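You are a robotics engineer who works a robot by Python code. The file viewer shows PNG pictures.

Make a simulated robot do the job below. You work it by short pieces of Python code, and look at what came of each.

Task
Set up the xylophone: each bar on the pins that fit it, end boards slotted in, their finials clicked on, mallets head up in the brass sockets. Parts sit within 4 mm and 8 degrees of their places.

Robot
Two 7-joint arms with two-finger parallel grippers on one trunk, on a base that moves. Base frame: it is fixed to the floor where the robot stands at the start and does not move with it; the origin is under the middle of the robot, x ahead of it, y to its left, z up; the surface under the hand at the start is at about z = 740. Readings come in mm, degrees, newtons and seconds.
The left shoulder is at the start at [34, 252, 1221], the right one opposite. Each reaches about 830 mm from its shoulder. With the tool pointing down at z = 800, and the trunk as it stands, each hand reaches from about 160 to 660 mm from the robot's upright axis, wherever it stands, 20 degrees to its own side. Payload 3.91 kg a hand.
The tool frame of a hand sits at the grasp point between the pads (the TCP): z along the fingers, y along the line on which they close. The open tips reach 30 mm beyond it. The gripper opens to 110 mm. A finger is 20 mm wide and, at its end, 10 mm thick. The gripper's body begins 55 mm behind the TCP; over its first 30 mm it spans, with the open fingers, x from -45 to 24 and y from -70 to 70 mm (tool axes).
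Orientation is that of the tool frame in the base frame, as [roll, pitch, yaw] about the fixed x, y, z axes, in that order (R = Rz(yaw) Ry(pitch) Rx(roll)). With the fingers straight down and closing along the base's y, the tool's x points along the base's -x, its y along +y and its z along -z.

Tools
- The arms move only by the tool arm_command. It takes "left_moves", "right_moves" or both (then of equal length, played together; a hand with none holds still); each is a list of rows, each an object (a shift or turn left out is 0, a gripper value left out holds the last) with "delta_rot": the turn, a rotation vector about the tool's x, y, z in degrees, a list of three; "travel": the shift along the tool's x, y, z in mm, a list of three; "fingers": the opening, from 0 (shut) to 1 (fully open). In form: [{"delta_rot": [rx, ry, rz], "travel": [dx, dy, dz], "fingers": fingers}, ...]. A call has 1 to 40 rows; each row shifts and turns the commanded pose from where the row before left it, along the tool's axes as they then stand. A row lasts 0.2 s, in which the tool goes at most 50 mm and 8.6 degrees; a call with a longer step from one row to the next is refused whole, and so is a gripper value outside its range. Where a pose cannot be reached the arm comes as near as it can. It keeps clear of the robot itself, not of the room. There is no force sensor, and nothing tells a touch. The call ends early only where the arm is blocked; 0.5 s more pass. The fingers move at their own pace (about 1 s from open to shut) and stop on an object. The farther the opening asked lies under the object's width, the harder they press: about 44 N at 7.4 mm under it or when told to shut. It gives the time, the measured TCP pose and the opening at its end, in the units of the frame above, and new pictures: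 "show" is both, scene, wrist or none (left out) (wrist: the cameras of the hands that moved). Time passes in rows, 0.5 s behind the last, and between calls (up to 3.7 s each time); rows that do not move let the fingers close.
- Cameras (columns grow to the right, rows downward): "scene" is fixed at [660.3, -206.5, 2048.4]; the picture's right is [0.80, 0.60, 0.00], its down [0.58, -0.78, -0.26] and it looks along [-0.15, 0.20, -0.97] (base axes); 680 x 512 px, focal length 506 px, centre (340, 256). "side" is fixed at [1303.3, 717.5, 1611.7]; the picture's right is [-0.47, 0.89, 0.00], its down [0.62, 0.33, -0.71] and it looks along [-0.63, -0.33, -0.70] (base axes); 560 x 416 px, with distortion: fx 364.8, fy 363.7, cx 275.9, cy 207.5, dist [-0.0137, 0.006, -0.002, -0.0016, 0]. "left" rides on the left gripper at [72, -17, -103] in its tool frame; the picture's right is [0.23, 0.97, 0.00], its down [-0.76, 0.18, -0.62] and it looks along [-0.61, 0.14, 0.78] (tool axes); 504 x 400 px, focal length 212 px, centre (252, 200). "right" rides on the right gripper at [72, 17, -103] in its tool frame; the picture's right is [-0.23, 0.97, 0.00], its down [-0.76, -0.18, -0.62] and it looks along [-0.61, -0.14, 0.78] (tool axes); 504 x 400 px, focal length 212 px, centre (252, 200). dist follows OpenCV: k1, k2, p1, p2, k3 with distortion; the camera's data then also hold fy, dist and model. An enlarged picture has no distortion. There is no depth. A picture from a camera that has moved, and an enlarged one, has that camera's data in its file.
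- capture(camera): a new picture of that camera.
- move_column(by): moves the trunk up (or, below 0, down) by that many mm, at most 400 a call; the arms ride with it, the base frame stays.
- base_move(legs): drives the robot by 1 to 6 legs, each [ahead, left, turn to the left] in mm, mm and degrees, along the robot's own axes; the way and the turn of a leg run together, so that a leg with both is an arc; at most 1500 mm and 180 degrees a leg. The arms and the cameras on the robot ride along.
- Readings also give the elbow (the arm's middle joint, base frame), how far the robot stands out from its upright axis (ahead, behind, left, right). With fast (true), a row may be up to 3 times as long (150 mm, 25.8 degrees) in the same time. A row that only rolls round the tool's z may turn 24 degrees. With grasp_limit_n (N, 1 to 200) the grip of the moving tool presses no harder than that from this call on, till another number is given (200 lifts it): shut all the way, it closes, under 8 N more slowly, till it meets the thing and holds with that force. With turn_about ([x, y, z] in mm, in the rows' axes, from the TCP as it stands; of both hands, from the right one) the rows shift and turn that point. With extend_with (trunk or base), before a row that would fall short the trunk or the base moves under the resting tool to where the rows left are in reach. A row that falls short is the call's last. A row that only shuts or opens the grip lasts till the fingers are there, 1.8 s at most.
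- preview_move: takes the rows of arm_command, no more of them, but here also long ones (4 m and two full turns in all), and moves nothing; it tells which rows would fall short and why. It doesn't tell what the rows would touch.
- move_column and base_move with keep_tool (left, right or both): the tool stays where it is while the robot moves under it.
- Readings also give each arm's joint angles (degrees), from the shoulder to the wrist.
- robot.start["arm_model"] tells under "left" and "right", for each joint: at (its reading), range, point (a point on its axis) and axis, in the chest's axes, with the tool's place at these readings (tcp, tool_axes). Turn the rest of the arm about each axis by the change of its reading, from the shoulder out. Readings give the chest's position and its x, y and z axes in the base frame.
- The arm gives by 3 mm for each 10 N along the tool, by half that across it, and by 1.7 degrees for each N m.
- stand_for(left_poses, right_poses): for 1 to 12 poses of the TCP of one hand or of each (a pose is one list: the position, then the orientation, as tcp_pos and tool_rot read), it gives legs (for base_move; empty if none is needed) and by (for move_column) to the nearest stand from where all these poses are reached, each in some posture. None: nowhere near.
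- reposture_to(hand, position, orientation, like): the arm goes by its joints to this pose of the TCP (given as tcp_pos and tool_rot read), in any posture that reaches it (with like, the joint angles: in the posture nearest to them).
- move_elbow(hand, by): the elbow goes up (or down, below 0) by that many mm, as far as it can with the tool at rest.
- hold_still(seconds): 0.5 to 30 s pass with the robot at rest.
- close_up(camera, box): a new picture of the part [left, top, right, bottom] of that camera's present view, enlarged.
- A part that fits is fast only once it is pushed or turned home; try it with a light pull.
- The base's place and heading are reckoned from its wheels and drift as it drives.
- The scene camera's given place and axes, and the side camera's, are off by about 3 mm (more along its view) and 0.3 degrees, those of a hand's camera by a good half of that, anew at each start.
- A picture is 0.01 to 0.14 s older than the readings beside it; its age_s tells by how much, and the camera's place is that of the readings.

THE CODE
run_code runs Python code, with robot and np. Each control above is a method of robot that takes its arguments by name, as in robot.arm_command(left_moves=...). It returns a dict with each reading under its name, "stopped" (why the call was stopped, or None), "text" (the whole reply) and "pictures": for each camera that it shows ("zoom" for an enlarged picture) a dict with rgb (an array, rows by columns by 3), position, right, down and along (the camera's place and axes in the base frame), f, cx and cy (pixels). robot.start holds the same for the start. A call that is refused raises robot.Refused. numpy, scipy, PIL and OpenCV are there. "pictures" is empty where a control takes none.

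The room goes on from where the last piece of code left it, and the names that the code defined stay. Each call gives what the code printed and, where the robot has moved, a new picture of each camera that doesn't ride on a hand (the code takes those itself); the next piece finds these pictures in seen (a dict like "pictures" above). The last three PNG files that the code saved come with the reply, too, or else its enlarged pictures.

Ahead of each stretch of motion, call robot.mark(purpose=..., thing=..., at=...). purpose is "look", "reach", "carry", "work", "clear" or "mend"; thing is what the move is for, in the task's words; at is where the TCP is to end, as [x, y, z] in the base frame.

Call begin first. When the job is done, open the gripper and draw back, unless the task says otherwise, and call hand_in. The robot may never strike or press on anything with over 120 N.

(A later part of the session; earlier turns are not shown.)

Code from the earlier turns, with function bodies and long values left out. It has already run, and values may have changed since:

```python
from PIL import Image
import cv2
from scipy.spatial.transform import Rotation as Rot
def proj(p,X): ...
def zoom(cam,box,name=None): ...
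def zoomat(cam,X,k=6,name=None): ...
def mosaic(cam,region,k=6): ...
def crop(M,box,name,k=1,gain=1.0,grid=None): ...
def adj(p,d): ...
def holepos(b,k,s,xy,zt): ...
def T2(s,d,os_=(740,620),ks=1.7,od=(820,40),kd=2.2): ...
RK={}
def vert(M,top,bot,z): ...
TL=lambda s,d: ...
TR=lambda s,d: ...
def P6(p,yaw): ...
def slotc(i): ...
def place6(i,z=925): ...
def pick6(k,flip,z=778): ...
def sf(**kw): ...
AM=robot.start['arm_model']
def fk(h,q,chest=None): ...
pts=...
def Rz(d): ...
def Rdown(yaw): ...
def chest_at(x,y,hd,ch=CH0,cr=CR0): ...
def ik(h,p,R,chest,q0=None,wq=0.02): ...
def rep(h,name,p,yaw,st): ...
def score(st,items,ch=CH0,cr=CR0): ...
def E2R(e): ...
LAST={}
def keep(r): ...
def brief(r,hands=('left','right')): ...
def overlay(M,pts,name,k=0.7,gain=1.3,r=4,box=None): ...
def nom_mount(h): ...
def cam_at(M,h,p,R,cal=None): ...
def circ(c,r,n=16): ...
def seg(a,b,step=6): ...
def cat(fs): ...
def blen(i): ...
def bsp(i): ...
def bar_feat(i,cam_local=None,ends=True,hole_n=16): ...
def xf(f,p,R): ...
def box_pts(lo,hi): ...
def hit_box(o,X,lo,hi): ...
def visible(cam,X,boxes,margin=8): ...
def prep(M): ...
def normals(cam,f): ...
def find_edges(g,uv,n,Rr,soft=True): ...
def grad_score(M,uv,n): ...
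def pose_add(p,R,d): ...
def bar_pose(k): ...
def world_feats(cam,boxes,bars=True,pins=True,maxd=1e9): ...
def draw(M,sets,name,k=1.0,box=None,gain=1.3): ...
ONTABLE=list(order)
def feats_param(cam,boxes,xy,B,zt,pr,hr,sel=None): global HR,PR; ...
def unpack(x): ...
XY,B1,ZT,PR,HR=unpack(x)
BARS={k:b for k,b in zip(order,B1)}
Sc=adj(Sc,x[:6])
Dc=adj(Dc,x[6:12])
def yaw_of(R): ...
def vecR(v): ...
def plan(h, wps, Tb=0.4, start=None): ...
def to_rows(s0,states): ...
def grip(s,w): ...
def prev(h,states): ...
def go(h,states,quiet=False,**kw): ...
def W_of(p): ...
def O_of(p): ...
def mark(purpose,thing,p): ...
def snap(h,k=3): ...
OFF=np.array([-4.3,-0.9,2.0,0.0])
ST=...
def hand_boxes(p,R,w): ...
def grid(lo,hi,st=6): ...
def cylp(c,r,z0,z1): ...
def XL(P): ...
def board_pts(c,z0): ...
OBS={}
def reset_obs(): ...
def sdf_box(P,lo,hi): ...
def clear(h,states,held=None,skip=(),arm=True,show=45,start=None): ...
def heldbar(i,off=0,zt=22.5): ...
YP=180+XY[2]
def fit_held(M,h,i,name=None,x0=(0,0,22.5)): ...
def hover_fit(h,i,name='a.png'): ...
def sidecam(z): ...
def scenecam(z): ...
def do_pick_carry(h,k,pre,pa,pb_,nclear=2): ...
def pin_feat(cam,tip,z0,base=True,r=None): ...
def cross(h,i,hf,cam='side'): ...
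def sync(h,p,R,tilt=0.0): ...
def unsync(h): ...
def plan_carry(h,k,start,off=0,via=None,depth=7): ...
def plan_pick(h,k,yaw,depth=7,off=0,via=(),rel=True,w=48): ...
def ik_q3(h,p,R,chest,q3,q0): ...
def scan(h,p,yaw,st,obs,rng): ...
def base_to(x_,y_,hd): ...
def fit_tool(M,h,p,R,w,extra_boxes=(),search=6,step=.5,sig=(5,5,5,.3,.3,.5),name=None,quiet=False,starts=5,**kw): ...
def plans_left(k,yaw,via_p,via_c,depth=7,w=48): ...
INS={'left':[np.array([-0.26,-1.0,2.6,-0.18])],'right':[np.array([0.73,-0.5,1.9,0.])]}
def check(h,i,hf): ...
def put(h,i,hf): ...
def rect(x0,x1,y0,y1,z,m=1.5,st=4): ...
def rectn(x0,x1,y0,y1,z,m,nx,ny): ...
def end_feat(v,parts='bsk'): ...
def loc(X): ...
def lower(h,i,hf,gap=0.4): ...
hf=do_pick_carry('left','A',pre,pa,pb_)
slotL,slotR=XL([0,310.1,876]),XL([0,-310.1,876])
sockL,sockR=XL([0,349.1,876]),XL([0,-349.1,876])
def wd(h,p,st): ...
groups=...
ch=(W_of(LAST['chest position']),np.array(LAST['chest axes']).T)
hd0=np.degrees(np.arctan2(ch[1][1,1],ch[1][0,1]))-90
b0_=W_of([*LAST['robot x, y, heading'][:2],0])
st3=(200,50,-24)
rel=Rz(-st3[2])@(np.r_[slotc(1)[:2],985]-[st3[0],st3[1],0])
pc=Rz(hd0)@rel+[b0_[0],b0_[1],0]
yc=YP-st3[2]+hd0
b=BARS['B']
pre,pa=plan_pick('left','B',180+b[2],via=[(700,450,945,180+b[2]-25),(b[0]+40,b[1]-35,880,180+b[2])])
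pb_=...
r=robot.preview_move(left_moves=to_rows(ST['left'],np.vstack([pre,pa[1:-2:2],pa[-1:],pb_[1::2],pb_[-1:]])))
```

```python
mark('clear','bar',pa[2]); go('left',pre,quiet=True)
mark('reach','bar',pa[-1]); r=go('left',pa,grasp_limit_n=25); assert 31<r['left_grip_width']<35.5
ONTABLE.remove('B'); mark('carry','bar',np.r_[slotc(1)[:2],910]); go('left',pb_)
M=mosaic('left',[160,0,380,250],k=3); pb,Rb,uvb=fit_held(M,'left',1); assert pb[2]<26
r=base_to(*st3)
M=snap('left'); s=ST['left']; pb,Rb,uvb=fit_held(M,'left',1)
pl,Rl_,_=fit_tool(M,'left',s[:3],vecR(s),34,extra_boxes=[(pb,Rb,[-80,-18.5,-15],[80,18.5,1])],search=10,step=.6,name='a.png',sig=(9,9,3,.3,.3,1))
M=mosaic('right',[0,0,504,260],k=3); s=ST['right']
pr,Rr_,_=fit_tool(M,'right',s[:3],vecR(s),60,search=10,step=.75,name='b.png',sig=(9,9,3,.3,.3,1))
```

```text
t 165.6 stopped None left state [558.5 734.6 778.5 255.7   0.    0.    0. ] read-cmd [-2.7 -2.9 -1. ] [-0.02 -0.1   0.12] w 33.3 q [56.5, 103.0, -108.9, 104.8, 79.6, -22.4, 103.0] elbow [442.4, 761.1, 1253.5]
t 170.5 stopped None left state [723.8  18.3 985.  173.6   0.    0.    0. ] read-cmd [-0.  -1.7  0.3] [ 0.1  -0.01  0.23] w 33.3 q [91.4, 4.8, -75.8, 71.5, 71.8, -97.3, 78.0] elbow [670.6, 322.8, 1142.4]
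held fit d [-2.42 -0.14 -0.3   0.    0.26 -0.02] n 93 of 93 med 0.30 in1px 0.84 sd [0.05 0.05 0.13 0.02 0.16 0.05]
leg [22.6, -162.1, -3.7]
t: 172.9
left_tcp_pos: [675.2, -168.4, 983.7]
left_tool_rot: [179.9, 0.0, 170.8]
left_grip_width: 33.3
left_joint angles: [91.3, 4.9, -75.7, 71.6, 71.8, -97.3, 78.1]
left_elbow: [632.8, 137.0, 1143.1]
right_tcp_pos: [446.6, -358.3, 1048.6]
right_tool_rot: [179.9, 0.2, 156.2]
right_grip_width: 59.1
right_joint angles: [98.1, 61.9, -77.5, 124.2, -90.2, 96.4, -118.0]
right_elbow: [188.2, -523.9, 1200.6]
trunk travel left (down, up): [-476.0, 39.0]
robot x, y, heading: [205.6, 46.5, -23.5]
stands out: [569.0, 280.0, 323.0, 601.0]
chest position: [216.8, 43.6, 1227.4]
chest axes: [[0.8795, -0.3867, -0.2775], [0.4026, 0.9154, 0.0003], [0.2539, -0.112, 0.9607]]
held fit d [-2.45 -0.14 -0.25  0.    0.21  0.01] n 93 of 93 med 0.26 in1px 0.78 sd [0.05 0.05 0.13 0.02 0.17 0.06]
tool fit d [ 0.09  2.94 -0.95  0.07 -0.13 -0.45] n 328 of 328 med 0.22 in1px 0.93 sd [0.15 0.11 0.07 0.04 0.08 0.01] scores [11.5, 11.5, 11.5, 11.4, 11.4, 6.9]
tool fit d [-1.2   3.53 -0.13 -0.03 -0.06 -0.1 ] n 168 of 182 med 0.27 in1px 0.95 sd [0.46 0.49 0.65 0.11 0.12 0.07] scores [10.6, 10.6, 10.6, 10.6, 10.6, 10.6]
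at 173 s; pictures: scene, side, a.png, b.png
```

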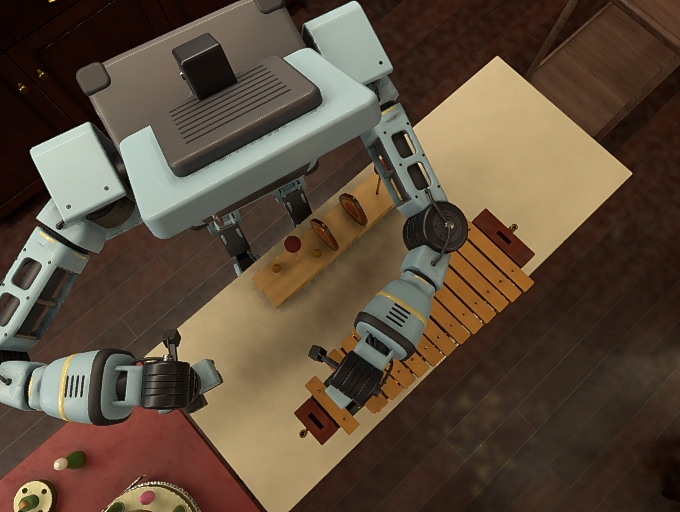

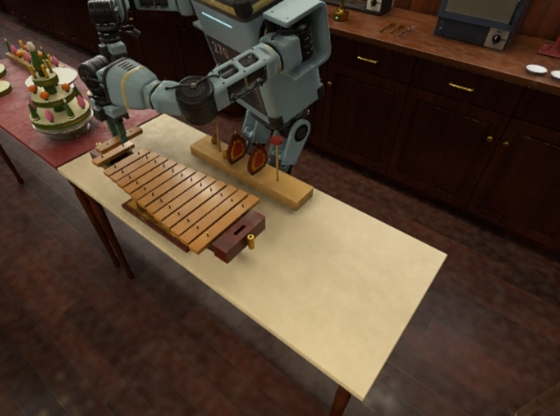

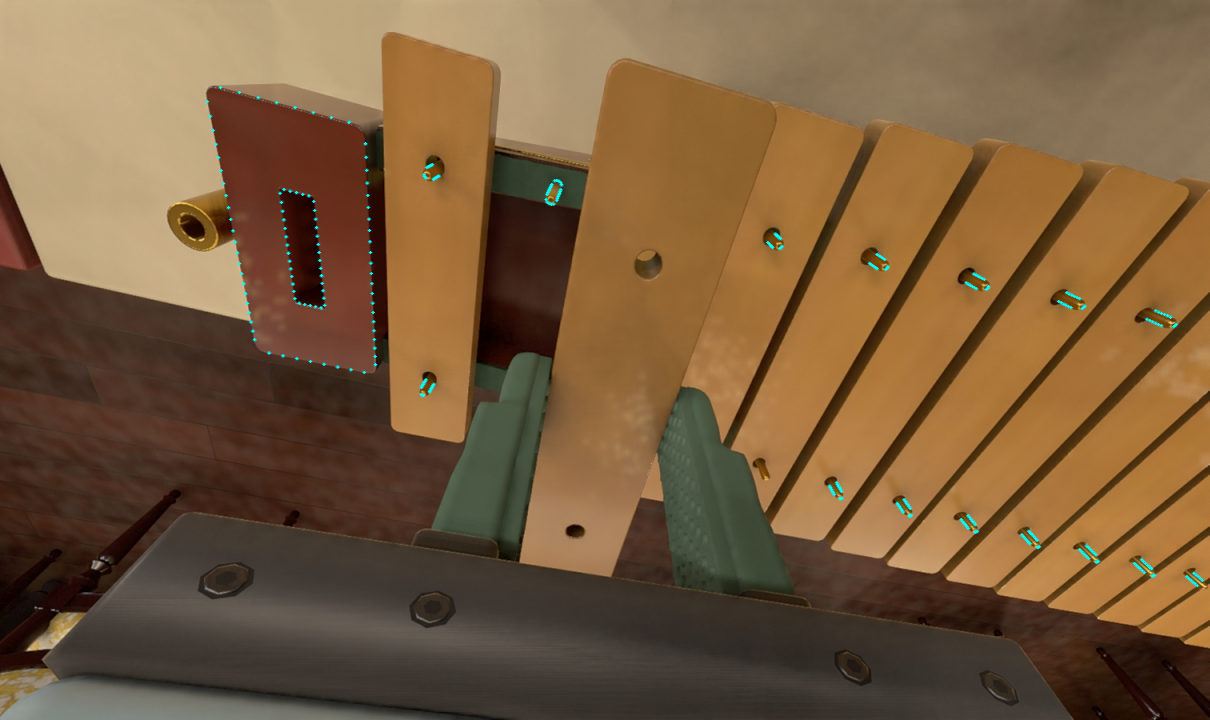

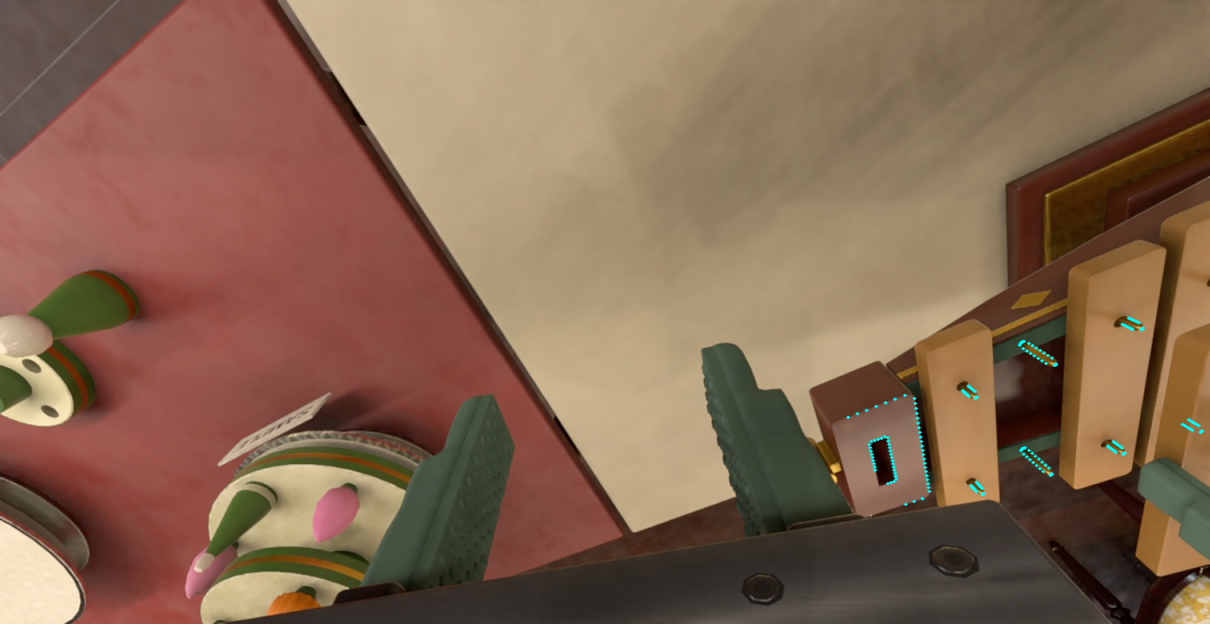

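```python
OFF[:3]+=[-0.5,3.2,-0.3]
ST['left'][:3]=pl; ST['left'][3]=yaw_of(Rl_)%360; ST['right'][:3]=pr; ST['right'][3]=yaw_of(Rr_)%360
CUM={'right':np.zeros(4),'left':np.zeros(4)}; BASEOFF={'right':np.zeros(4),'left':np.zeros(4)}; INS['left']=[np.zeros(4)]
c=slotc(1)-Rdown(YP)@np.r_[pb[:2],0]; zh=XY[3]+6+14+pb[2]
mark('carry','bar',np.r_[c[:2],911])
go('left',plan('left',[(c[0],c[1],zh+24,YP,None,120),(None,None,zh,None,None,65)]))
hf=hover_fit('left',1); cross('left',1,hf)
```

```text
t 174.4 stopped None left state [ 672.4 -197.6  935.2  170.1    0.     0.     0. ] read-cmd [ 0.   0.5 -0.1] [ 0.1  -0.02  0.7 ] w 33.3 q [88.1, -1.1, -77.8, 60.7, 68.2, -91.8, 74.0] elbow [612.3, 104.1, 1127.7]
held fit d [-2.46 -0.12  0.    0.   -0.13 -0.05] n 93 of 93 med 0.40 in1px 0.80 sd [0.05 0.05 0.14 0.02 0.18 0.06]
tool fit d [-0.31  0.42  0.4   0.1  -0.07  0.24] n 235 of 235 med 0.26 in1px 0.94 sd [0.08 0.08 0.07 0.04 0.08 0.02] scores [11.6, 11.6, 11.6, 11.5, 11.5, 11.2]
hole bottoms minus pin tips (along bar, across, up): [[-0.31, 0.24, 6.01], [-0.31, 0.68, 6.28]]
side sees the bar off by (right, down) mm [ 0.22 -0.19] n 46
at 174 s; pictures: scene, side, a.png
```

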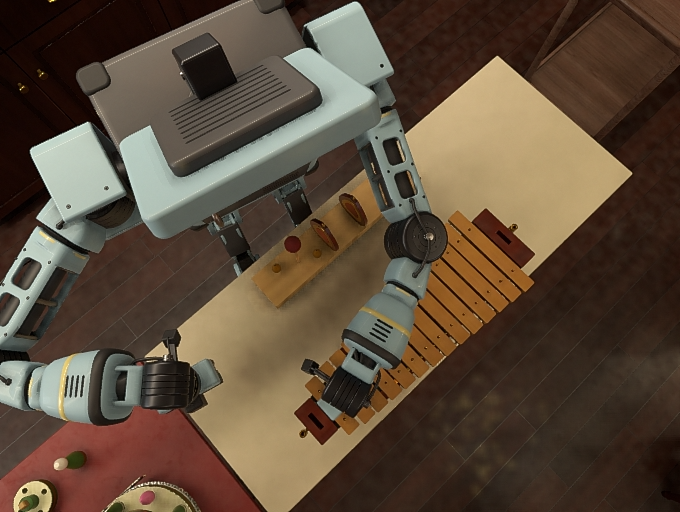

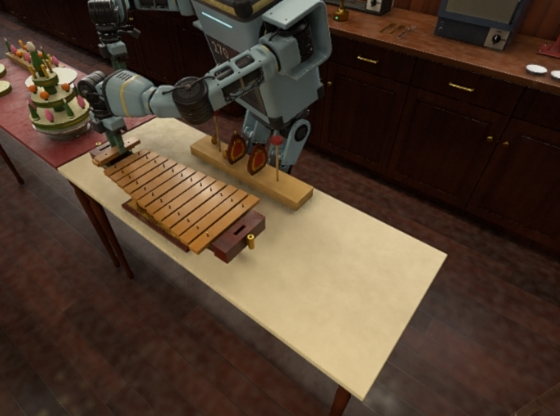

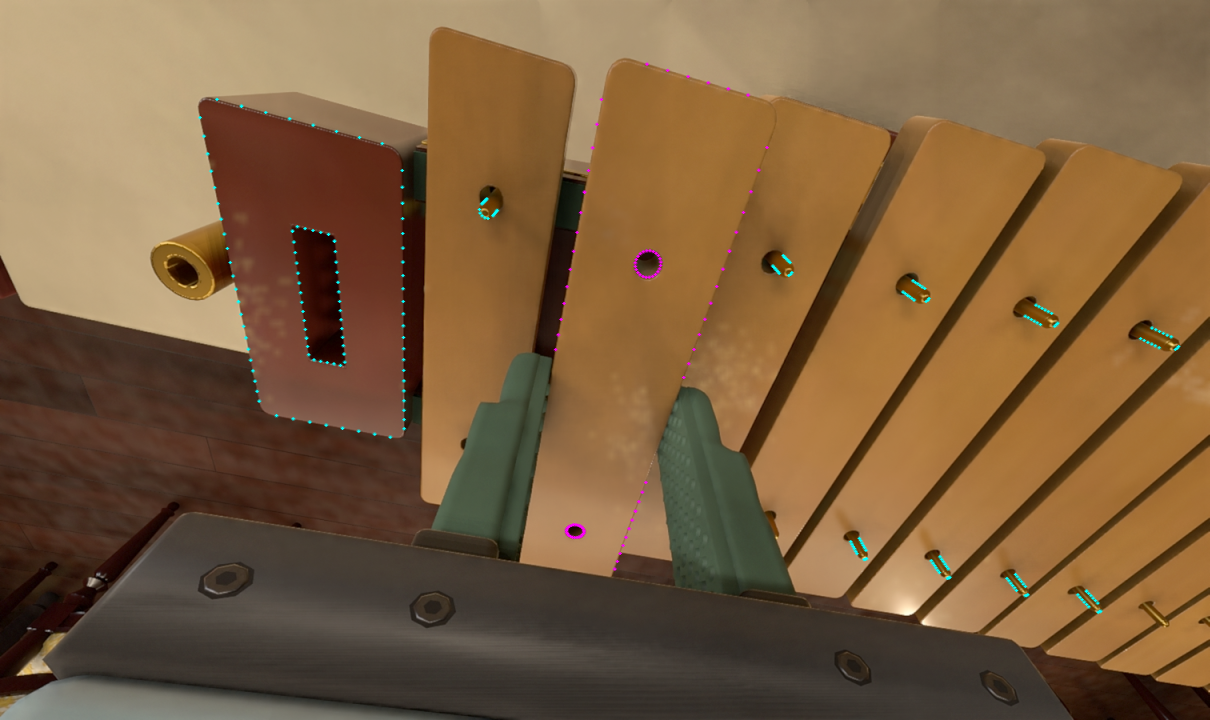

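```python
ok=put('left',1,hf)
z=zoom('left',[20,85,150,188]); crop(z,[0,0,504,400],'c.png',2.4,1.7);
```

```text
hover dev [-0.31  0.42  0.4   0.24] correct [ 0.01 -0.28] yaw -0.15 down 24.1 left to slide 8.6
held fit d [-0.  0.  0.  0.  0.  0.] n 92 of 92 med 0.32 in1px 0.84 sd [0.05 0.05 0.13 0.02 0.16 0.06]
slip [-0.  0.  0.] [-0.    0.13  0.05] tool dev [-0.25 -0.97 -0.11 -0.33] holes-tips [[-0.32, -0.64, -5.83], [-0.32, -1.0, -5.65]] q 0.94
t 176.2 stopped None left state [ 672.3 -197.1  911.5  170.2    0.     0.     0. ] read-cmd [ 1.7 -1.2  0.4] [-0.02 -0.1   0.01] w 33.3 q [86.3, -1.9, -78.6, 58.4, 66.8, -89.5, 72.3] elbow [604.8, 101.9, 1116.0]
held fit d [ 0. -0. -0. -0. -0. -0.] n 92 of 92 med 0.36 in1px 0.75 sd [0.05 0.05 0.14 0.02 0.19 0.06]
slip [ 0. -0.  0.] [-0.    0.13  0.05] tool dev [ 0.13 -1.34  0.38 -0.32] holes-tips [[0.39, -0.45, -17.77], [0.39, -0.79, -17.32]] q 0.94
at 176 s; pictures: scene, side, a.png, b.png, c.png
```

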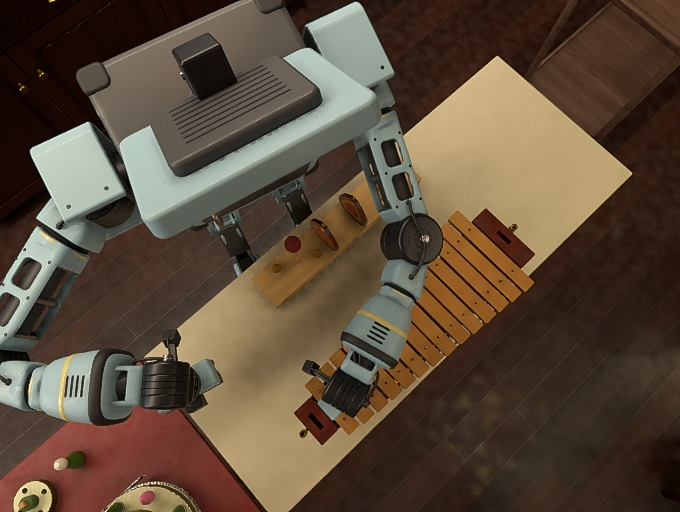

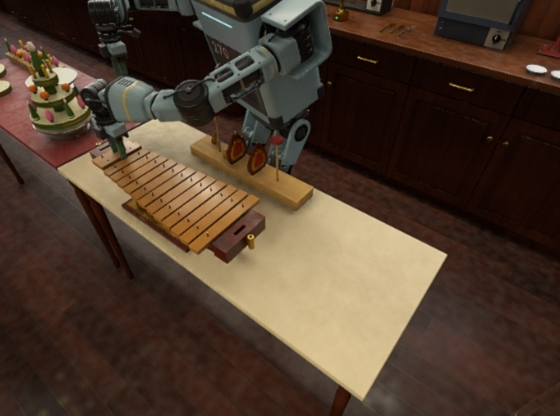

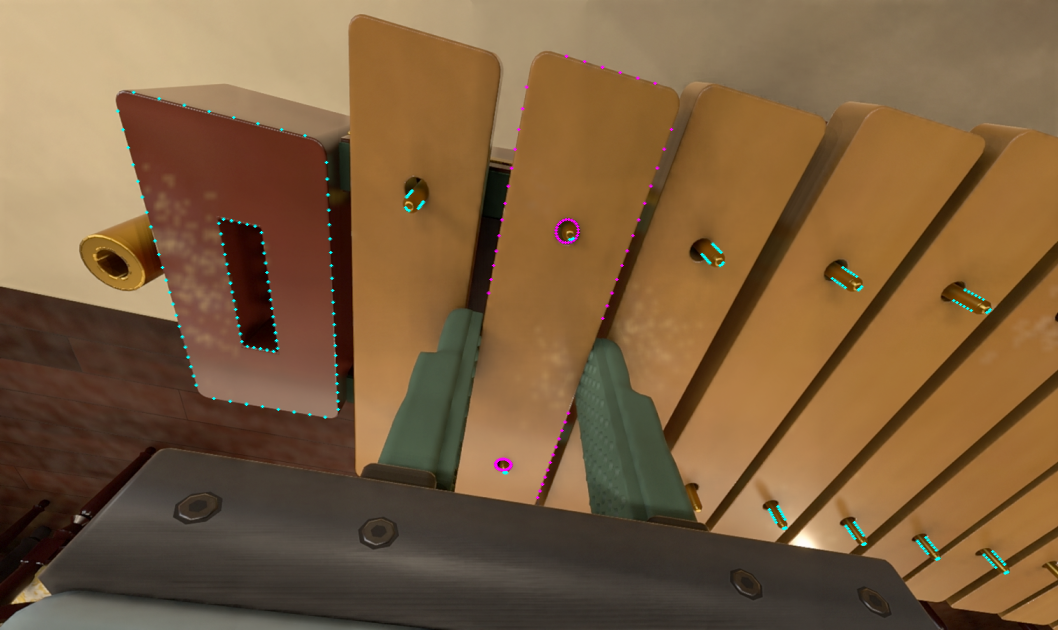

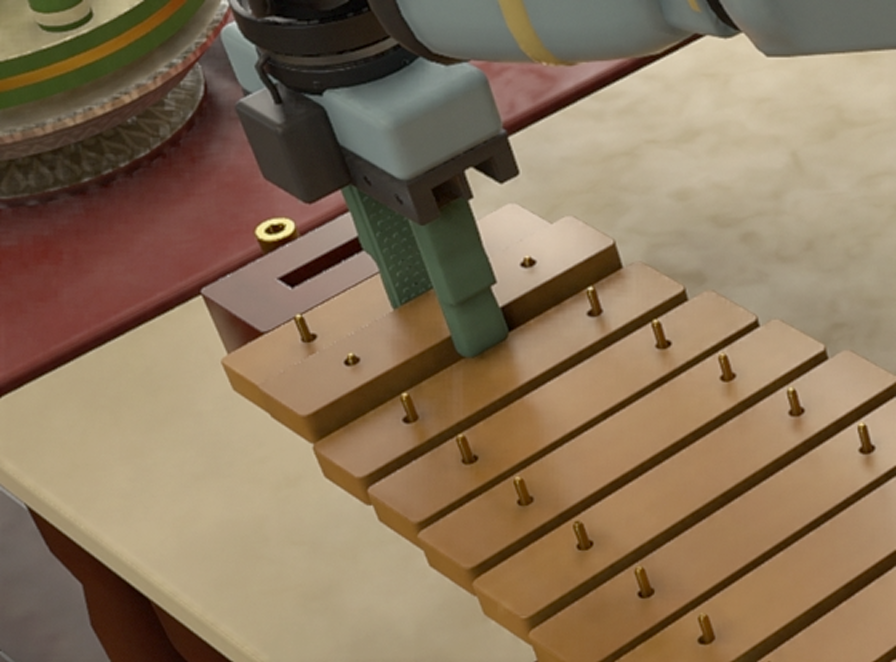

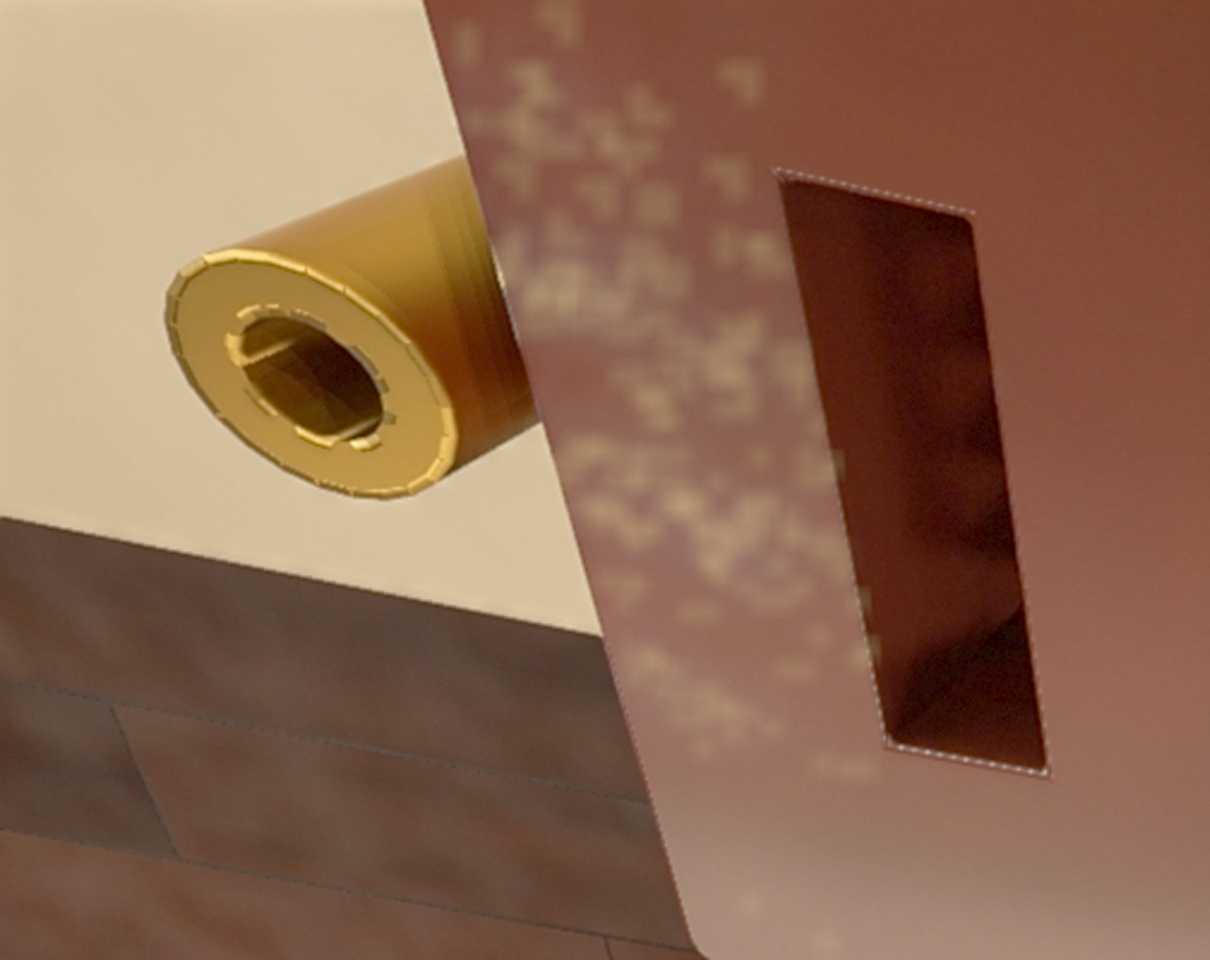

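```python
def plane_view(M,o,ex,ez,w,h,ppm,gain=1.4,step=10):
    uu,vv=np.meshgrid((np.arange(int(w*ppm))+.5)/ppm-w/2,h-(np.arange(int(h*ppm))+.5)/ppm)
    q=proj(M,np.asarray(o)+uu[...,None]*ex+vv[...,None]*ez).astype(np.float32)
    im=(255*(cv2.remap(M['rgb'],q[...,0],q[...,1],cv2.INTER_CUBIC)/255.)**(1/gain)).astype(np.uint8).copy()
    for x_ in np.arange(-(w//2//step)*step,w/2,step):
        for z_ in np.arange(0,h,step): cv2.circle(im,(int((x_+w/2)*ppm),int((h-z_)*ppm)),1,(0,255,255),-1)
        cv2.putText(im,'%d'%x_,(int((x_+w/2)*ppm)-8,12),0,.35,(255,255,255))
    for z_ in np.arange(0,h,step): cv2.putText(im,'%d'%(z_+o[2]),(0,int((h-z_)*ppm)),0,.35,(255,255,255))
    return im
for k,(s,d) in pts.items() if isinstance(pts,dict) else []: RK[k],e=T2(s,d); print(k,RK[k],e)
print({k:RK[k].round(1).tolist() for k in RK if k[:3] in('mal','peg','fin')})
ex=Rz(-10.7)[:,0];ey=Rz(-10.7)[:,1];up=np.array([0,0,1.])
a=plane_view(Dc,np.r_[RK['pegL'][:2],770]+5*ey,ex,up,130,145,6); b_=plane_view(Sc,np.r_[RK['pegL'][:2],770]-5*ey,ex,up,130,145,6)
Image.fromarray(np.hstack([a,b_])).save('a.png')
def facing(M,X): d=np.asarray(X)-M['position']; e=np.array([-d[1],d[0],0]); return e/np.linalg.norm(e)
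ims=[plane_view(Dc,np.r_[RK['fin1'][:2],770],facing(Dc,RK['fin1']),up,40,60,14,step=5),plane_view(Dc,np.r_[RK['pegL'][:2],875],facing(Dc,RK['pegL']),up,30,60,14,step=5),plane_view(Dc,np.r_[RK['malL_top'][:2],915],facing(Dc,RK['malL_top']),up,50,60,14,step=5)]
Image.fromarray(np.hstack(ims)).save('b.png')
```

```text
{'malR_top': [384.4, -10.2, 954.0], 'malR_base': [384.4, -8.3, 780.2], 'malL_top': [436.3, 264.8, 954.0], 'malL_base': [436.2, 267.3, 780.0], 'pegR': [401.0, 80.7, 904.6], 'pegL': [419.5, 178.9, 904.4], 'fin1': [351.5, -57.7, 821.1], 'fin2': [410.6, 36.1, 820.3]}
at 176 s; pictures: a.png, b.png
```

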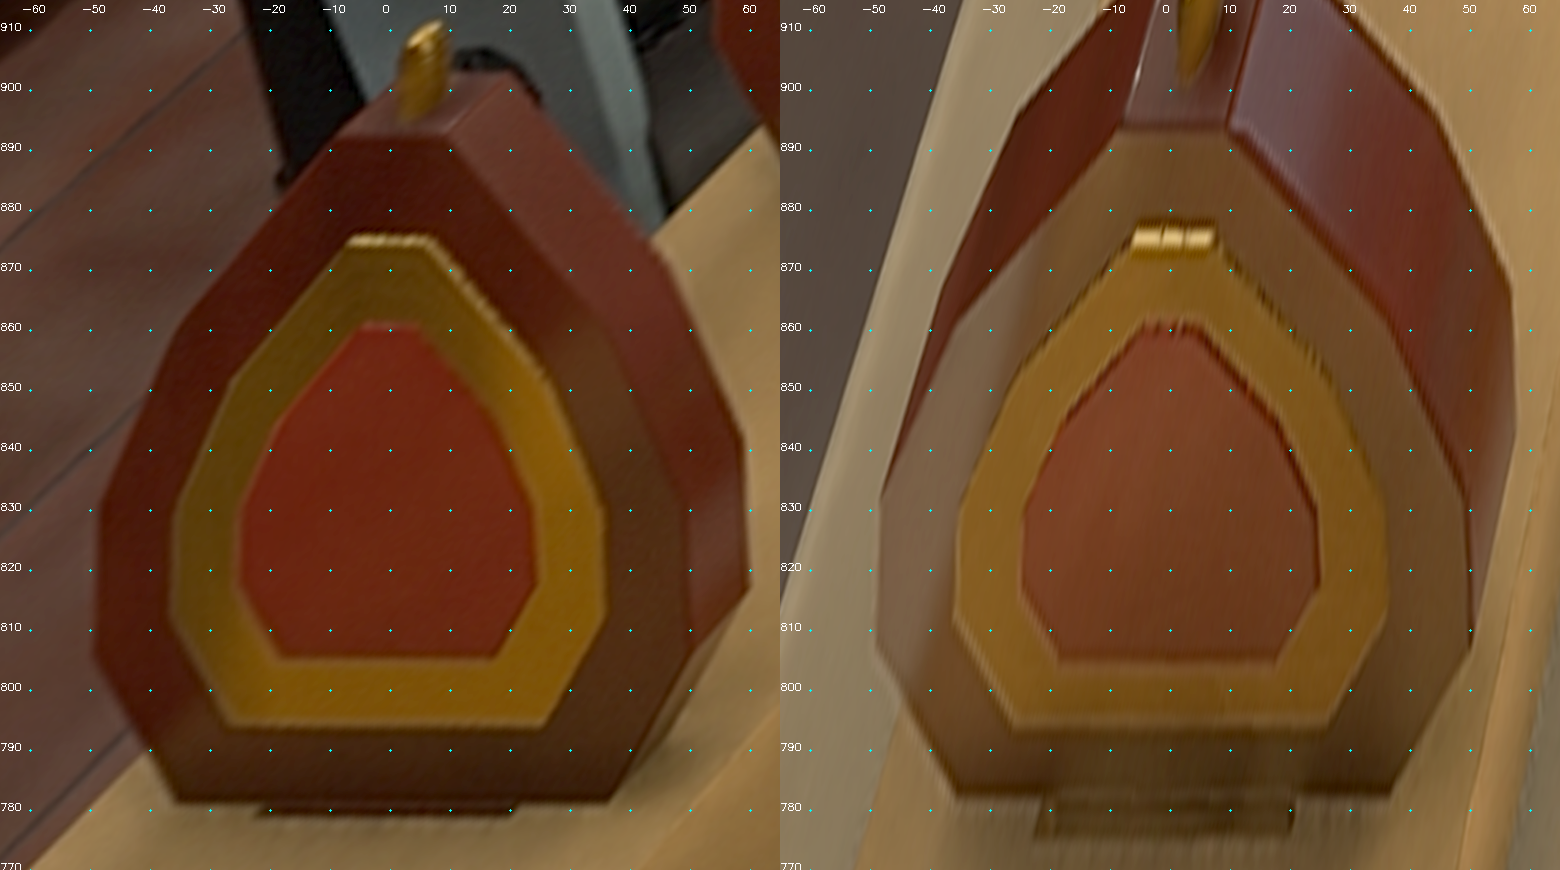

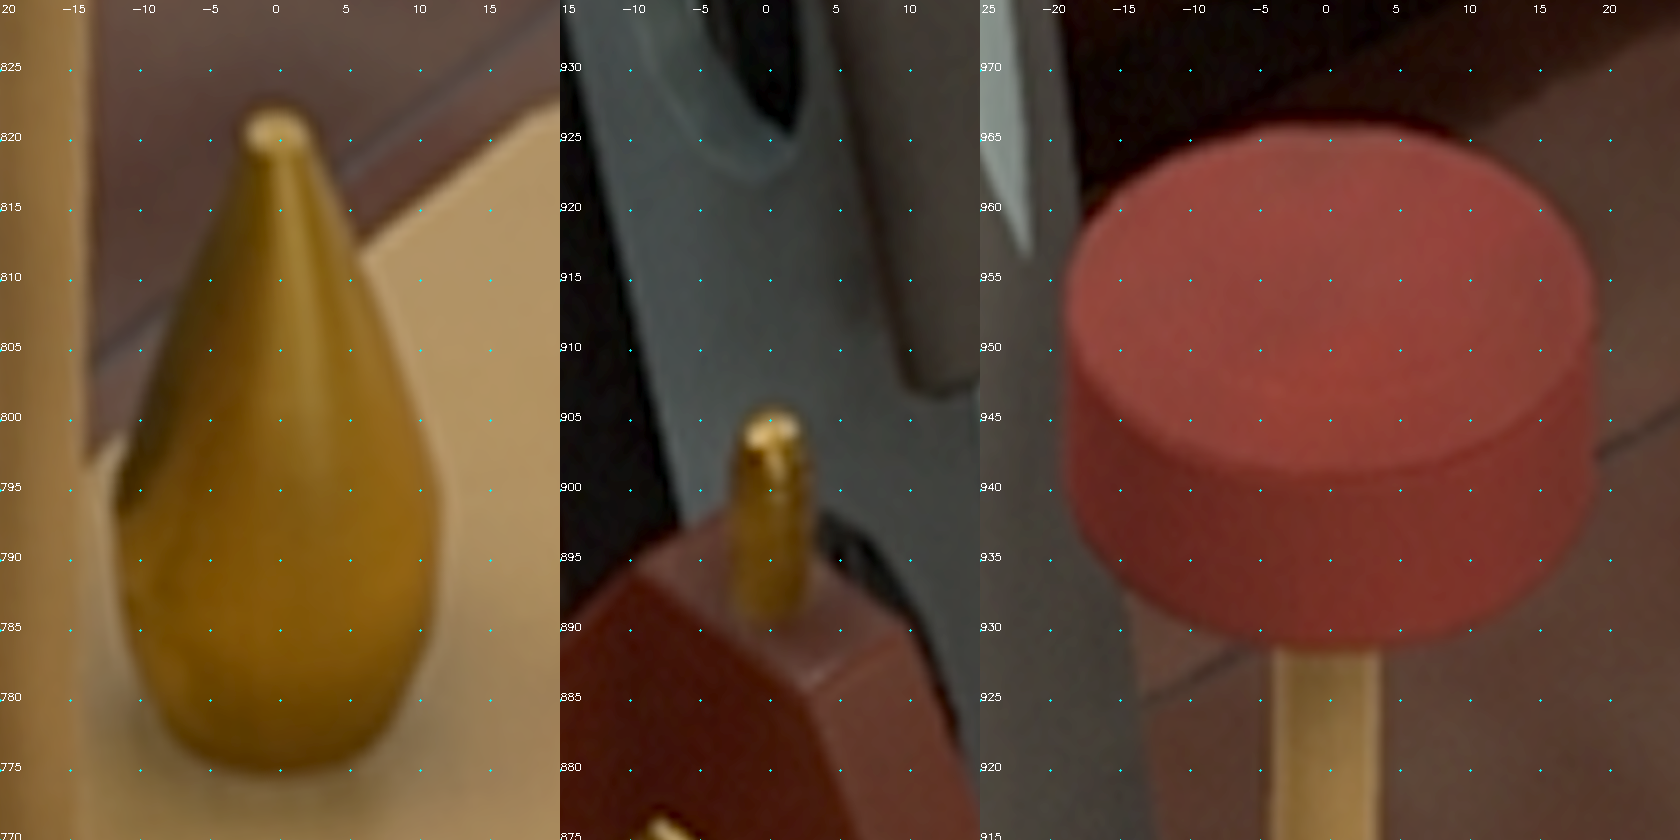

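```python
s=ST['left']; z=zoomat('side',s[:3]+[0,0,90],3.2); c=sidecam(z); R=vecR(s)
P=[]
for zz_,r_ in((-100,40),(-125,40),(-140,45)): P+=list(circ([0,0,zz_],r_,36)[0])
P+=list(grid([-24,-55,-95],[24,55,-55],8)[::1]); P=np.array(P)
Pc=box_pts([50,-17-18,-130],[92,-17+18,-92])
draw(z,[(proj(c,P[:108]@R.T+s[:3]),(0,255,255)),(proj(c,box_pts([-24,-55,-95],[24,55,-55])@R.T+s[:3]),(255,0,255)),(proj(c,Pc@R.T+s[:3]),(255,255,0))],'a.png',2.2)
s=ST['right']; z=zoomat('scene',s[:3]+[-60,-60,150],2.6); c=scenecam(z); R=vecR(s)
ch=(W_of(LAST['chest position']),np.array(LAST['chest axes']).T); J=[ch[0]+ch[1]@o for o,_ in fk('right',LAST['right_joint angles'])[2]]
ax=(J[5]-J[4])/np.linalg.norm(J[5]-J[4]); sd=np.cross(ax,[0,0,1]); sd/=np.linalg.norm(sd)
F=[J[5]-ax*t+sd*w for t in range(0,300,20) for w in(-70,-60,-50,0,50,60,70)]
draw(z,[(proj(c,F),(0,255,255)),(proj(c,box_pts([50,17-18,-130],[92,17+18,-92])@R.T+s[:3]),(255,255,0)),(proj(c,box_pts([-24,-55,-95],[24,55,-55])@R.T+s[:3]),(255,0,255))],'b.png',2)
```

```text
at 176 s; pictures: a.png, b.png
```

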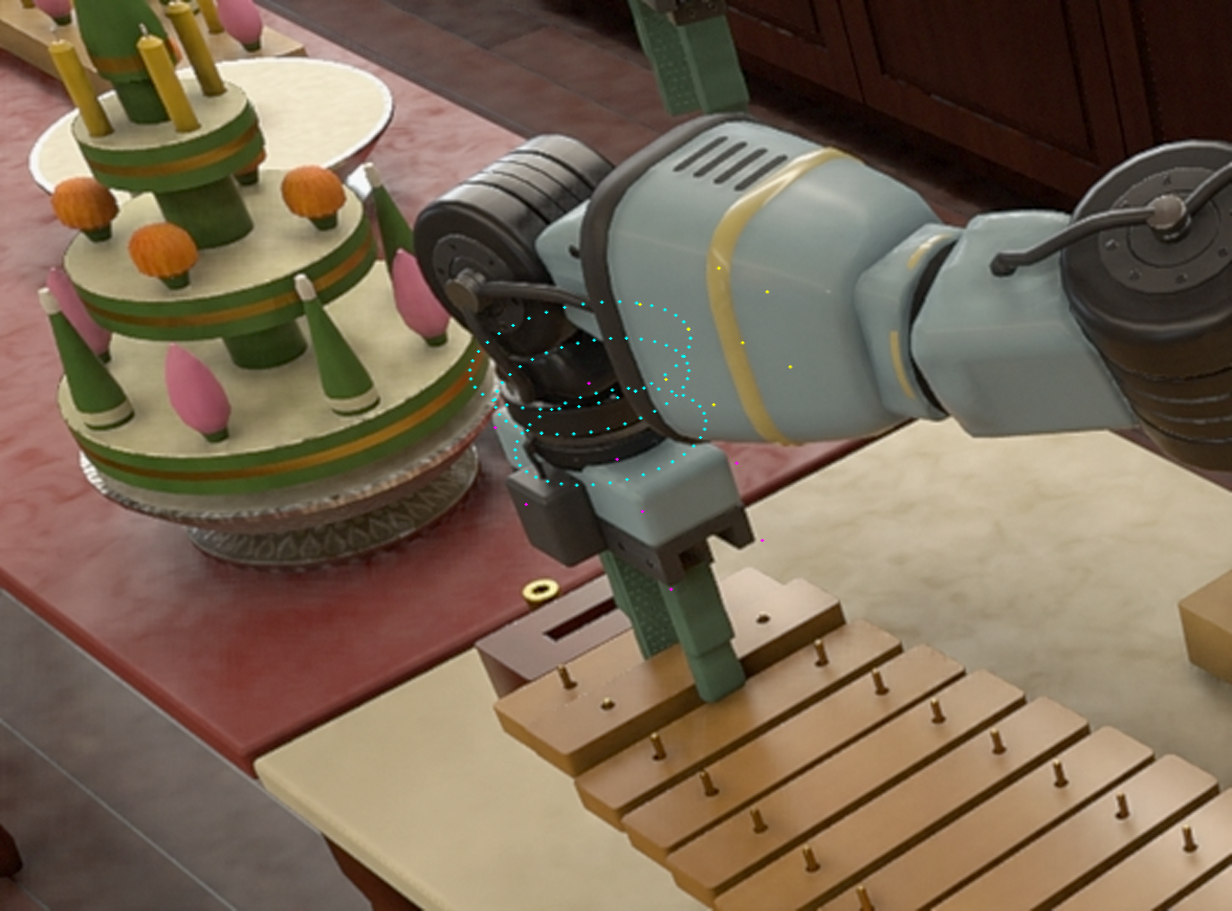

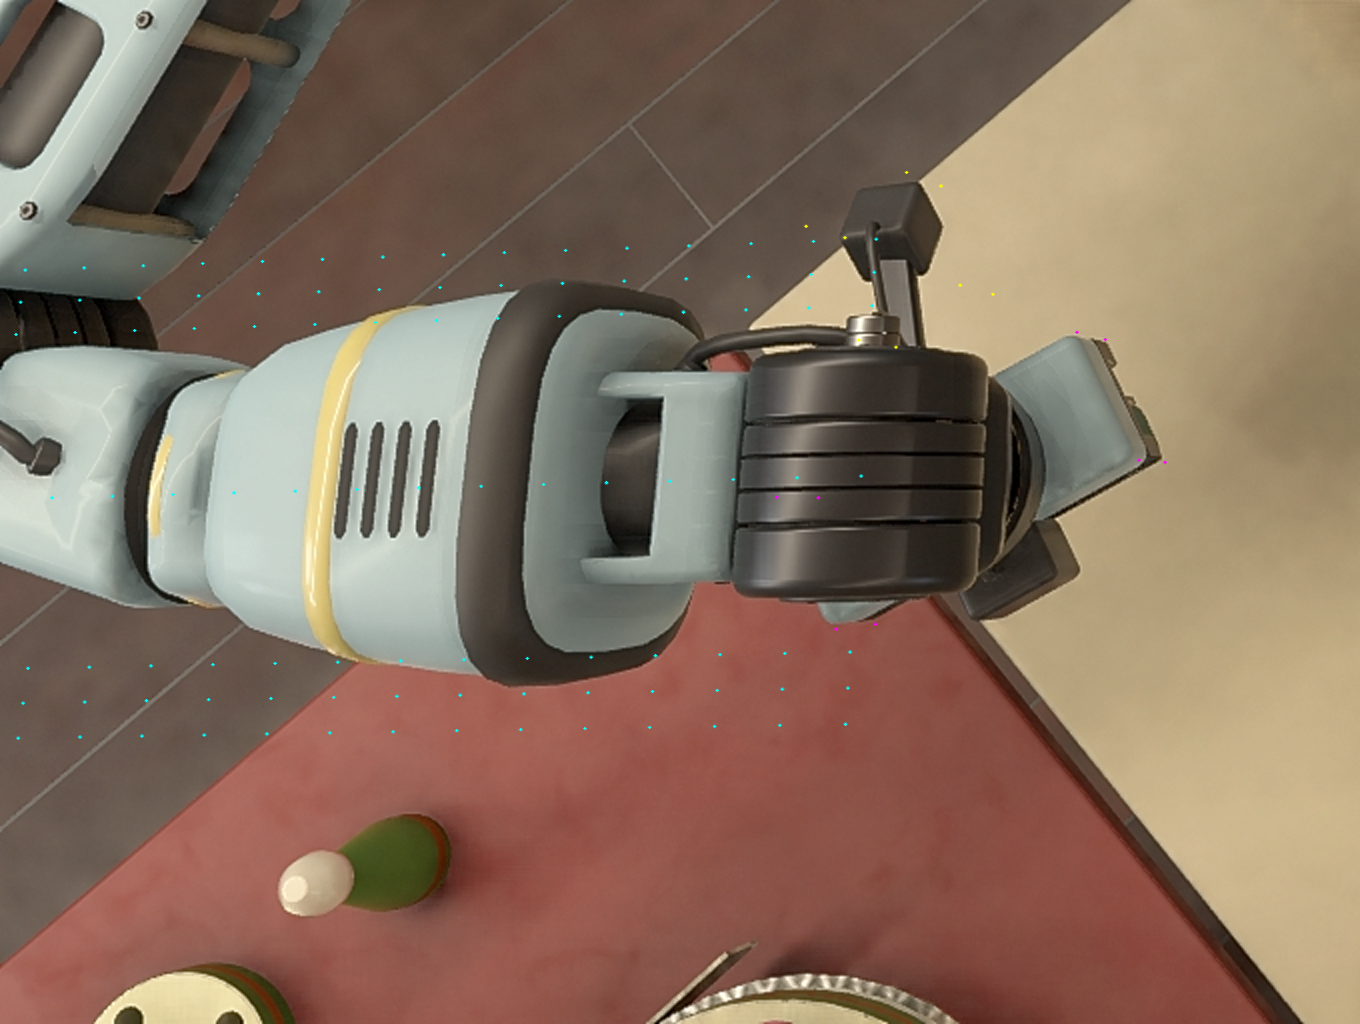

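```python
src6=r'''
def vecR(v): return Rdown(v[3])@Rot.from_rotvec(np.radians([v[4],v[5],0])).as_matrix()
def hand_dist(h,P,p,R,w,held=None):
    sg=1 if h=='right' else -1; Q=(P-p)@R; d={}
    d['body']=min(sdf_box(Q,[-22,-max(56,w/2+16),-92],[22,max(56,w/2+16),-55]).min(),sdf_box(Q,[-46,-22,-95],[-20,22,-55]).min())
    d['cam']=min(sdf_box(Q,[60,sg*17-18,-135],[99,sg*17+18,-93]).min(),sdf_box(Q,[20,-12+sg*8,-135],[70,12+sg*8,-95]).min())
    d['ring']=np.hypot(np.maximum(np.hypot(Q[:,0],Q[:,1])-36,0),np.maximum(np.abs(Q[:,2]+122)-30,0)).min()
    d['wrist']=np.linalg.norm(Q-[0,0,-190],axis=1).min()-56
    Qa=Q.copy();Qa[:,1]=np.abs(Qa[:,1]); d['fing']=min(sdf_box(Qa,[-10,w/2,5],[10,w/2+10,30]).min(),sdf_box(Qa,[-12,w/2,-55],[12,w/2+17,5]).min())
    if held is not None: d['held']=sdf_box((P-p-R@held[0])@(R@held[1]),held[2],held[3]).min()
    return d
def arm_dist(P,J):
    a,b=J[4],J[5]; ax=(a-b)/np.linalg.norm(a-b); t=np.clip((P-b)@ax,40,300); dd=np.linalg.norm(P-b-t[:,None]*ax,axis=1)-np.interp(t,[40,65,150,210,300],[50,68,64,45,50])
    u=(J[3]-J[1]); t=np.clip((P-J[1])@u/(u@u),0,1)
    return min(dd.min(),np.linalg.norm(P-J[3],axis=1).min()-88,np.linalg.norm(P-J[1]-t[:,None]*u,axis=1).min()-60)
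def solve(h,s,ch,q3=-90,q0=None):
    q0=q0 if q0 is not None else ([80,45,-90,100,75,-80,75-(170-s[3])*.9] if h=='left' else [80,45,-90,100,-105,80,-120+(170-s[3])*1.0])
    q,e=ik_q3(h,s[:3],vecR(s),ch,q3,q0); rg=np.array(AM[h]['range']); m=np.minimum(q-rg[:,0],rg[:,1]-q).min()
    return q,(m if e<1 else -99),[ch[0]+ch[1]@o for o,_ in fk(h,q)[2]]
'''
open('lib6.py','w').write(src6); exec(src6)
for n,h in(('fin1','right'),('fin2','left')):
    print(n)
    for tl in(0,-8,-15,-22):
        row=[]
        for yaw in range(0,360,20):
            s=np.r_[RK[n][:2],787,yaw,0,tl,36]; R=vecR(s); p=s[:3]-30*R[:,2]; P=np.vstack([OBS['malR'],OBS['malL']])
            row.append('%d:%.0f'%(yaw,min(min(hand_dist(h,P,p-R[:,2]*t,R,36).values()) for t in range(0,170,12))))
        print('  tilt',tl,' '.join(row))
def tipstate(c,z,yaw,tl,w=36):
    s=np.r_[c[:2],z,yaw,0,tl,w]; s[:3]-=30*vecR(s)[:,2]; return s
def tasks(y1,y2,tl=-18):
    return [('bL','left',np.r_[RK['pegL'][:2],870,169.3,0,0,30],'malL'),('bL^','left',np.r_[RK['pegL'][:2],960,169.3,0,0,30],'malL'),('sL','left',np.r_[slotL[:2],966,170,0,0,10],None),
    ('bR','right',np.r_[RK['pegR'][:2],870,169.3,0,0,30],'malR'),('sR','right',np.r_[slotR[:2],966,170,0,0,10],None),
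    ('f1','right',tipstate(RK['fin1'],787,y1,tl),'malR'),('pR','right',tipstate(slotR,993,170,tl),None),
    ('f2','left',tipstate(RK['fin2'],787,y2,tl),'malL'),('pL','left',tipstate(slotL,993,170,tl),None),
    ('mL','left',np.r_[RK['malL_top'][:2],1010,170,0,0,50],None),('kL','left',np.r_[sockL[:2],1105,260,0,0,50],None),('mR','right',np.r_[RK['malR_top'][:2],1010,170,0,0,50],None),('kR','right',np.r_[sockR[:2],1105,80,0,0,50],None)]
for st in[(105,135,-8),(105,100,-8),(115,140,-12),(100,170,-8)]:
    ch=chest_at(*st); out=[]
    for n,h,s,o in tasks(210,70):
        q,m,J=solve(h,s,ch); out.append('%s m%.0f'%(n,m)+(' d%.0f'%arm_dist(OBS[o],J) if o else ''))
        if n=='f2': q,m,J=solve(h,s,ch,-115); out.append('(up m%.0f d%.0f)'%(m,arm_dist(OBS[o],J)))
    print(st,'|'.join(out))
```

```text
fin1
  tilt 0 0:-7 20:3 40:-8 60:-12 80:-11 100:0 120:-11 140:-16 160:-15 180:-7 200:-4 220:-8 240:-7 260:-9 280:-0 300:-11 320:-16 340:-15
  tilt -8 0:-18 20:-16 40:-9 60:-12 80:-12 100:-17 120:-18 140:-14 160:-2 180:8 200:6 220:11 240:14 260:8 280:6 300:5 320:-9 340:-17
  tilt -15 0:-17 20:-17 40:-18 60:-18 80:-17 100:-18 120:-17 140:-5 160:11 180:17 200:22 220:29 240:31 260:26 280:19 300:17 320:4 340:-8
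  tilt -22 0:-13 20:-18 40:-18 60:-18 80:-18 100:-18 120:-7 140:2 160:22 180:28 200:35 220:42 240:45 260:40 280:32 300:26 320:14 340:-2
fin2
  tilt 0 0:-14 20:-6 40:-12 60:-11 80:-11 100:-7 120:-13 140:-18 160:-18 180:-14 200:-4 220:-12 240:-9 260:-5 280:0 300:-13 320:-18 340:-18
  tilt -8 0:6 20:4 40:6 60:9 80:6 100:4 120:5 140:-7 160:-18 180:-18 200:-17 220:-14 240:-11 260:-13 280:-17 300:-17 320:-18 340:-8
  tilt -15 0:12 20:16 40:22 60:25 80:22 100:16 120:12 140:6 160:-8 180:-18 200:-18 220:-18 240:-18 260:-18 280:-18 300:-18 320:-9 340:6
  tilt -22 0:20 20:27 40:34 60:37 80:33 100:27 120:19 140:13 160:-0 180:-13 200:-18 220:-18 240:-18 260:-18 280:-18 300:-12 320:1 340:14
(105, 135, -8) bL m20 d36|bL^ m14 d125|sL m31|bR m21 d32|sR m17|f1 m8 d95|pR m30|f2 m39 d-17|(up m32 d35)|pL m41|mL m6|kL m18|mR m9|kR m18
(105, 100, -8) bL m16 d38|bL^ m10 d126|sL m31|bR m20 d30|sR m22|f1 m8 d93|pR m36|f2 m35 d-16|(up m32 d34)|pL m42|mL m4|kL m18|mR m12|kR m18
(115, 140, -12) bL m16 d36|bL^ m10 d125|sL m31|bR m20 d30|sR m14|f1 m9 d96|pR m29|f2 m37 d-17|(up m32 d38)|pL m40|mL m1|kL m18|mR m10|kR m18
(100, 170, -8) bL m23 d36|bL^ m19 d125|sL m31|bR m22 d35|sR m10|f1 m8 d97|pR m24|f2 m33 d-17|(up m28 d36)|pL m40|mL m10|kL m19|mR m8|kR m18
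at 176 s; pictures: none, as the robot has not moved
```

```python
ch=(W_of(LAST['chest position']),np.array(LAST['chest axes']).T); hd0=np.degrees(np.arctan2(ch[1][1,1],ch[1][0,1]))-90; b0_=W_of([*LAST['robot x, y, heading'][:2],0]); print('stand',b0_,hd0)
st4=(103,150,-8)
rel=Rz(-st4[2])@(np.r_[RK['pegL'][:2],1005]-[st4[0],st4[1],0]); pc=Rz(hd0)@rel+[b0_[0],b0_[1],0]; yc=169.3-st4[2]+hd0; print(pc,yc)
pre=grip(ST['left'],44); pk=plan('left',[(None,None,955,None,None,130),(pc[0],pc[1],1005,yc,32)],start=pre[-1])
clear('left',pk,start=pre[-1],show=70); r=prev('left',np.vstack([pre,pk]))
```

```text
stand [201.7  45.4   1.9] -23.73501976992928
[ 514.18  -12.6  1005.  ] 153.56498023007072
clear(10 rows): set0/tip 1@0; set2/tip 1@0; set1/tip 5@0; set2/fin 26@0; set0/fin 26@0; set1/fin 27@0; pins/tip 28@0; body/tip 28@0; pins/fin 28@0; set3/tip 30@0; set3/fin 35@0; body/fin 42@0; set4/tip 65@5; set4/fin 69@0
preview 11 every row is in reach
at 176 s; pictures: scene, side
```

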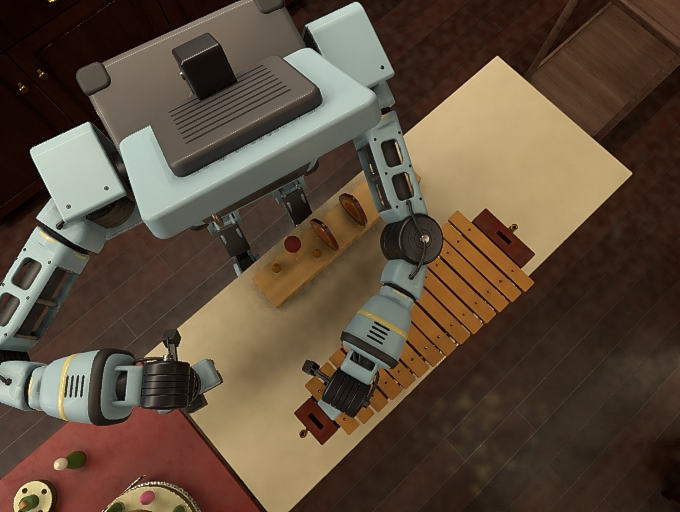

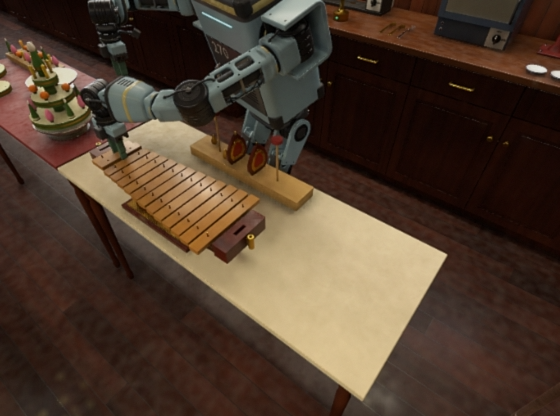

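```python
mark('clear','bar',pk[-1]); go('left',pre,quiet=True); go('left',pk)
mark('reach','end board',np.r_[RK['pegL'][:2],1005]); r=base_to(*st4)
z=zoom('side',[80,130,290,285]); crop(z,[0,0,560,416],'c.png',2.2,1.3)
ML=snap('left'); MR=snap('right'); crop(ML,[0,0,1512,900],'a.png',.8,1.3); crop(MR,[0,0,1512,900],'b.png',.8,1.3);
```

```text
t 179.4 stopped None left state [ 514.2  -12.6 1005.   153.6    0.     0.    32. ] read-cmd [-0.6  0.1 -0.6] [ 0.   -0.22  0.24] w 32.6 q [91.9, 26.5, -82.1, 128.4, 80.7, -99.2, 97.8] elbow [661.1, 258.2, 1149.3]
leg [-123.4, 73.9, 15.5]
t: 181.4
left_tcp_pos: [420.0, 181.2, 1002.8]
left_tool_rot: [180.0, 0.0, 169.7]
left_grip_width: 32.6
left_joint angles: [91.8, 26.4, -82.1, 128.2, 80.7, -99.1, 97.8]
left_elbow: [484.2, 478.9, 1148.6]
right_tcp_pos: [445.6, -171.1, 1047.7]
right_tool_rot: [179.8, 0.2, 172.2]
right_grip_width: 59.1
right_joint angles: [98.1, 61.9, -77.5, 124.2, -90.2, 96.4, -118.0]
right_elbow: [243.1, -401.0, 1202.0]
trunk travel left (down, up): [-475.0, 39.0]
robot x, y, heading: [103.4, 156.7, -7.7]
stands out: [436.0, 280.0, 435.0, 601.0]
chest position: [114.1, 153.0, 1226.0]
chest axes: [[0.9517, -0.1303, -0.278], [0.1358, 0.9907, 0.0004], [0.2754, -0.0381, 0.9606]]
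at 181 s; pictures: scene, side, c.png, a.png, b.png
```

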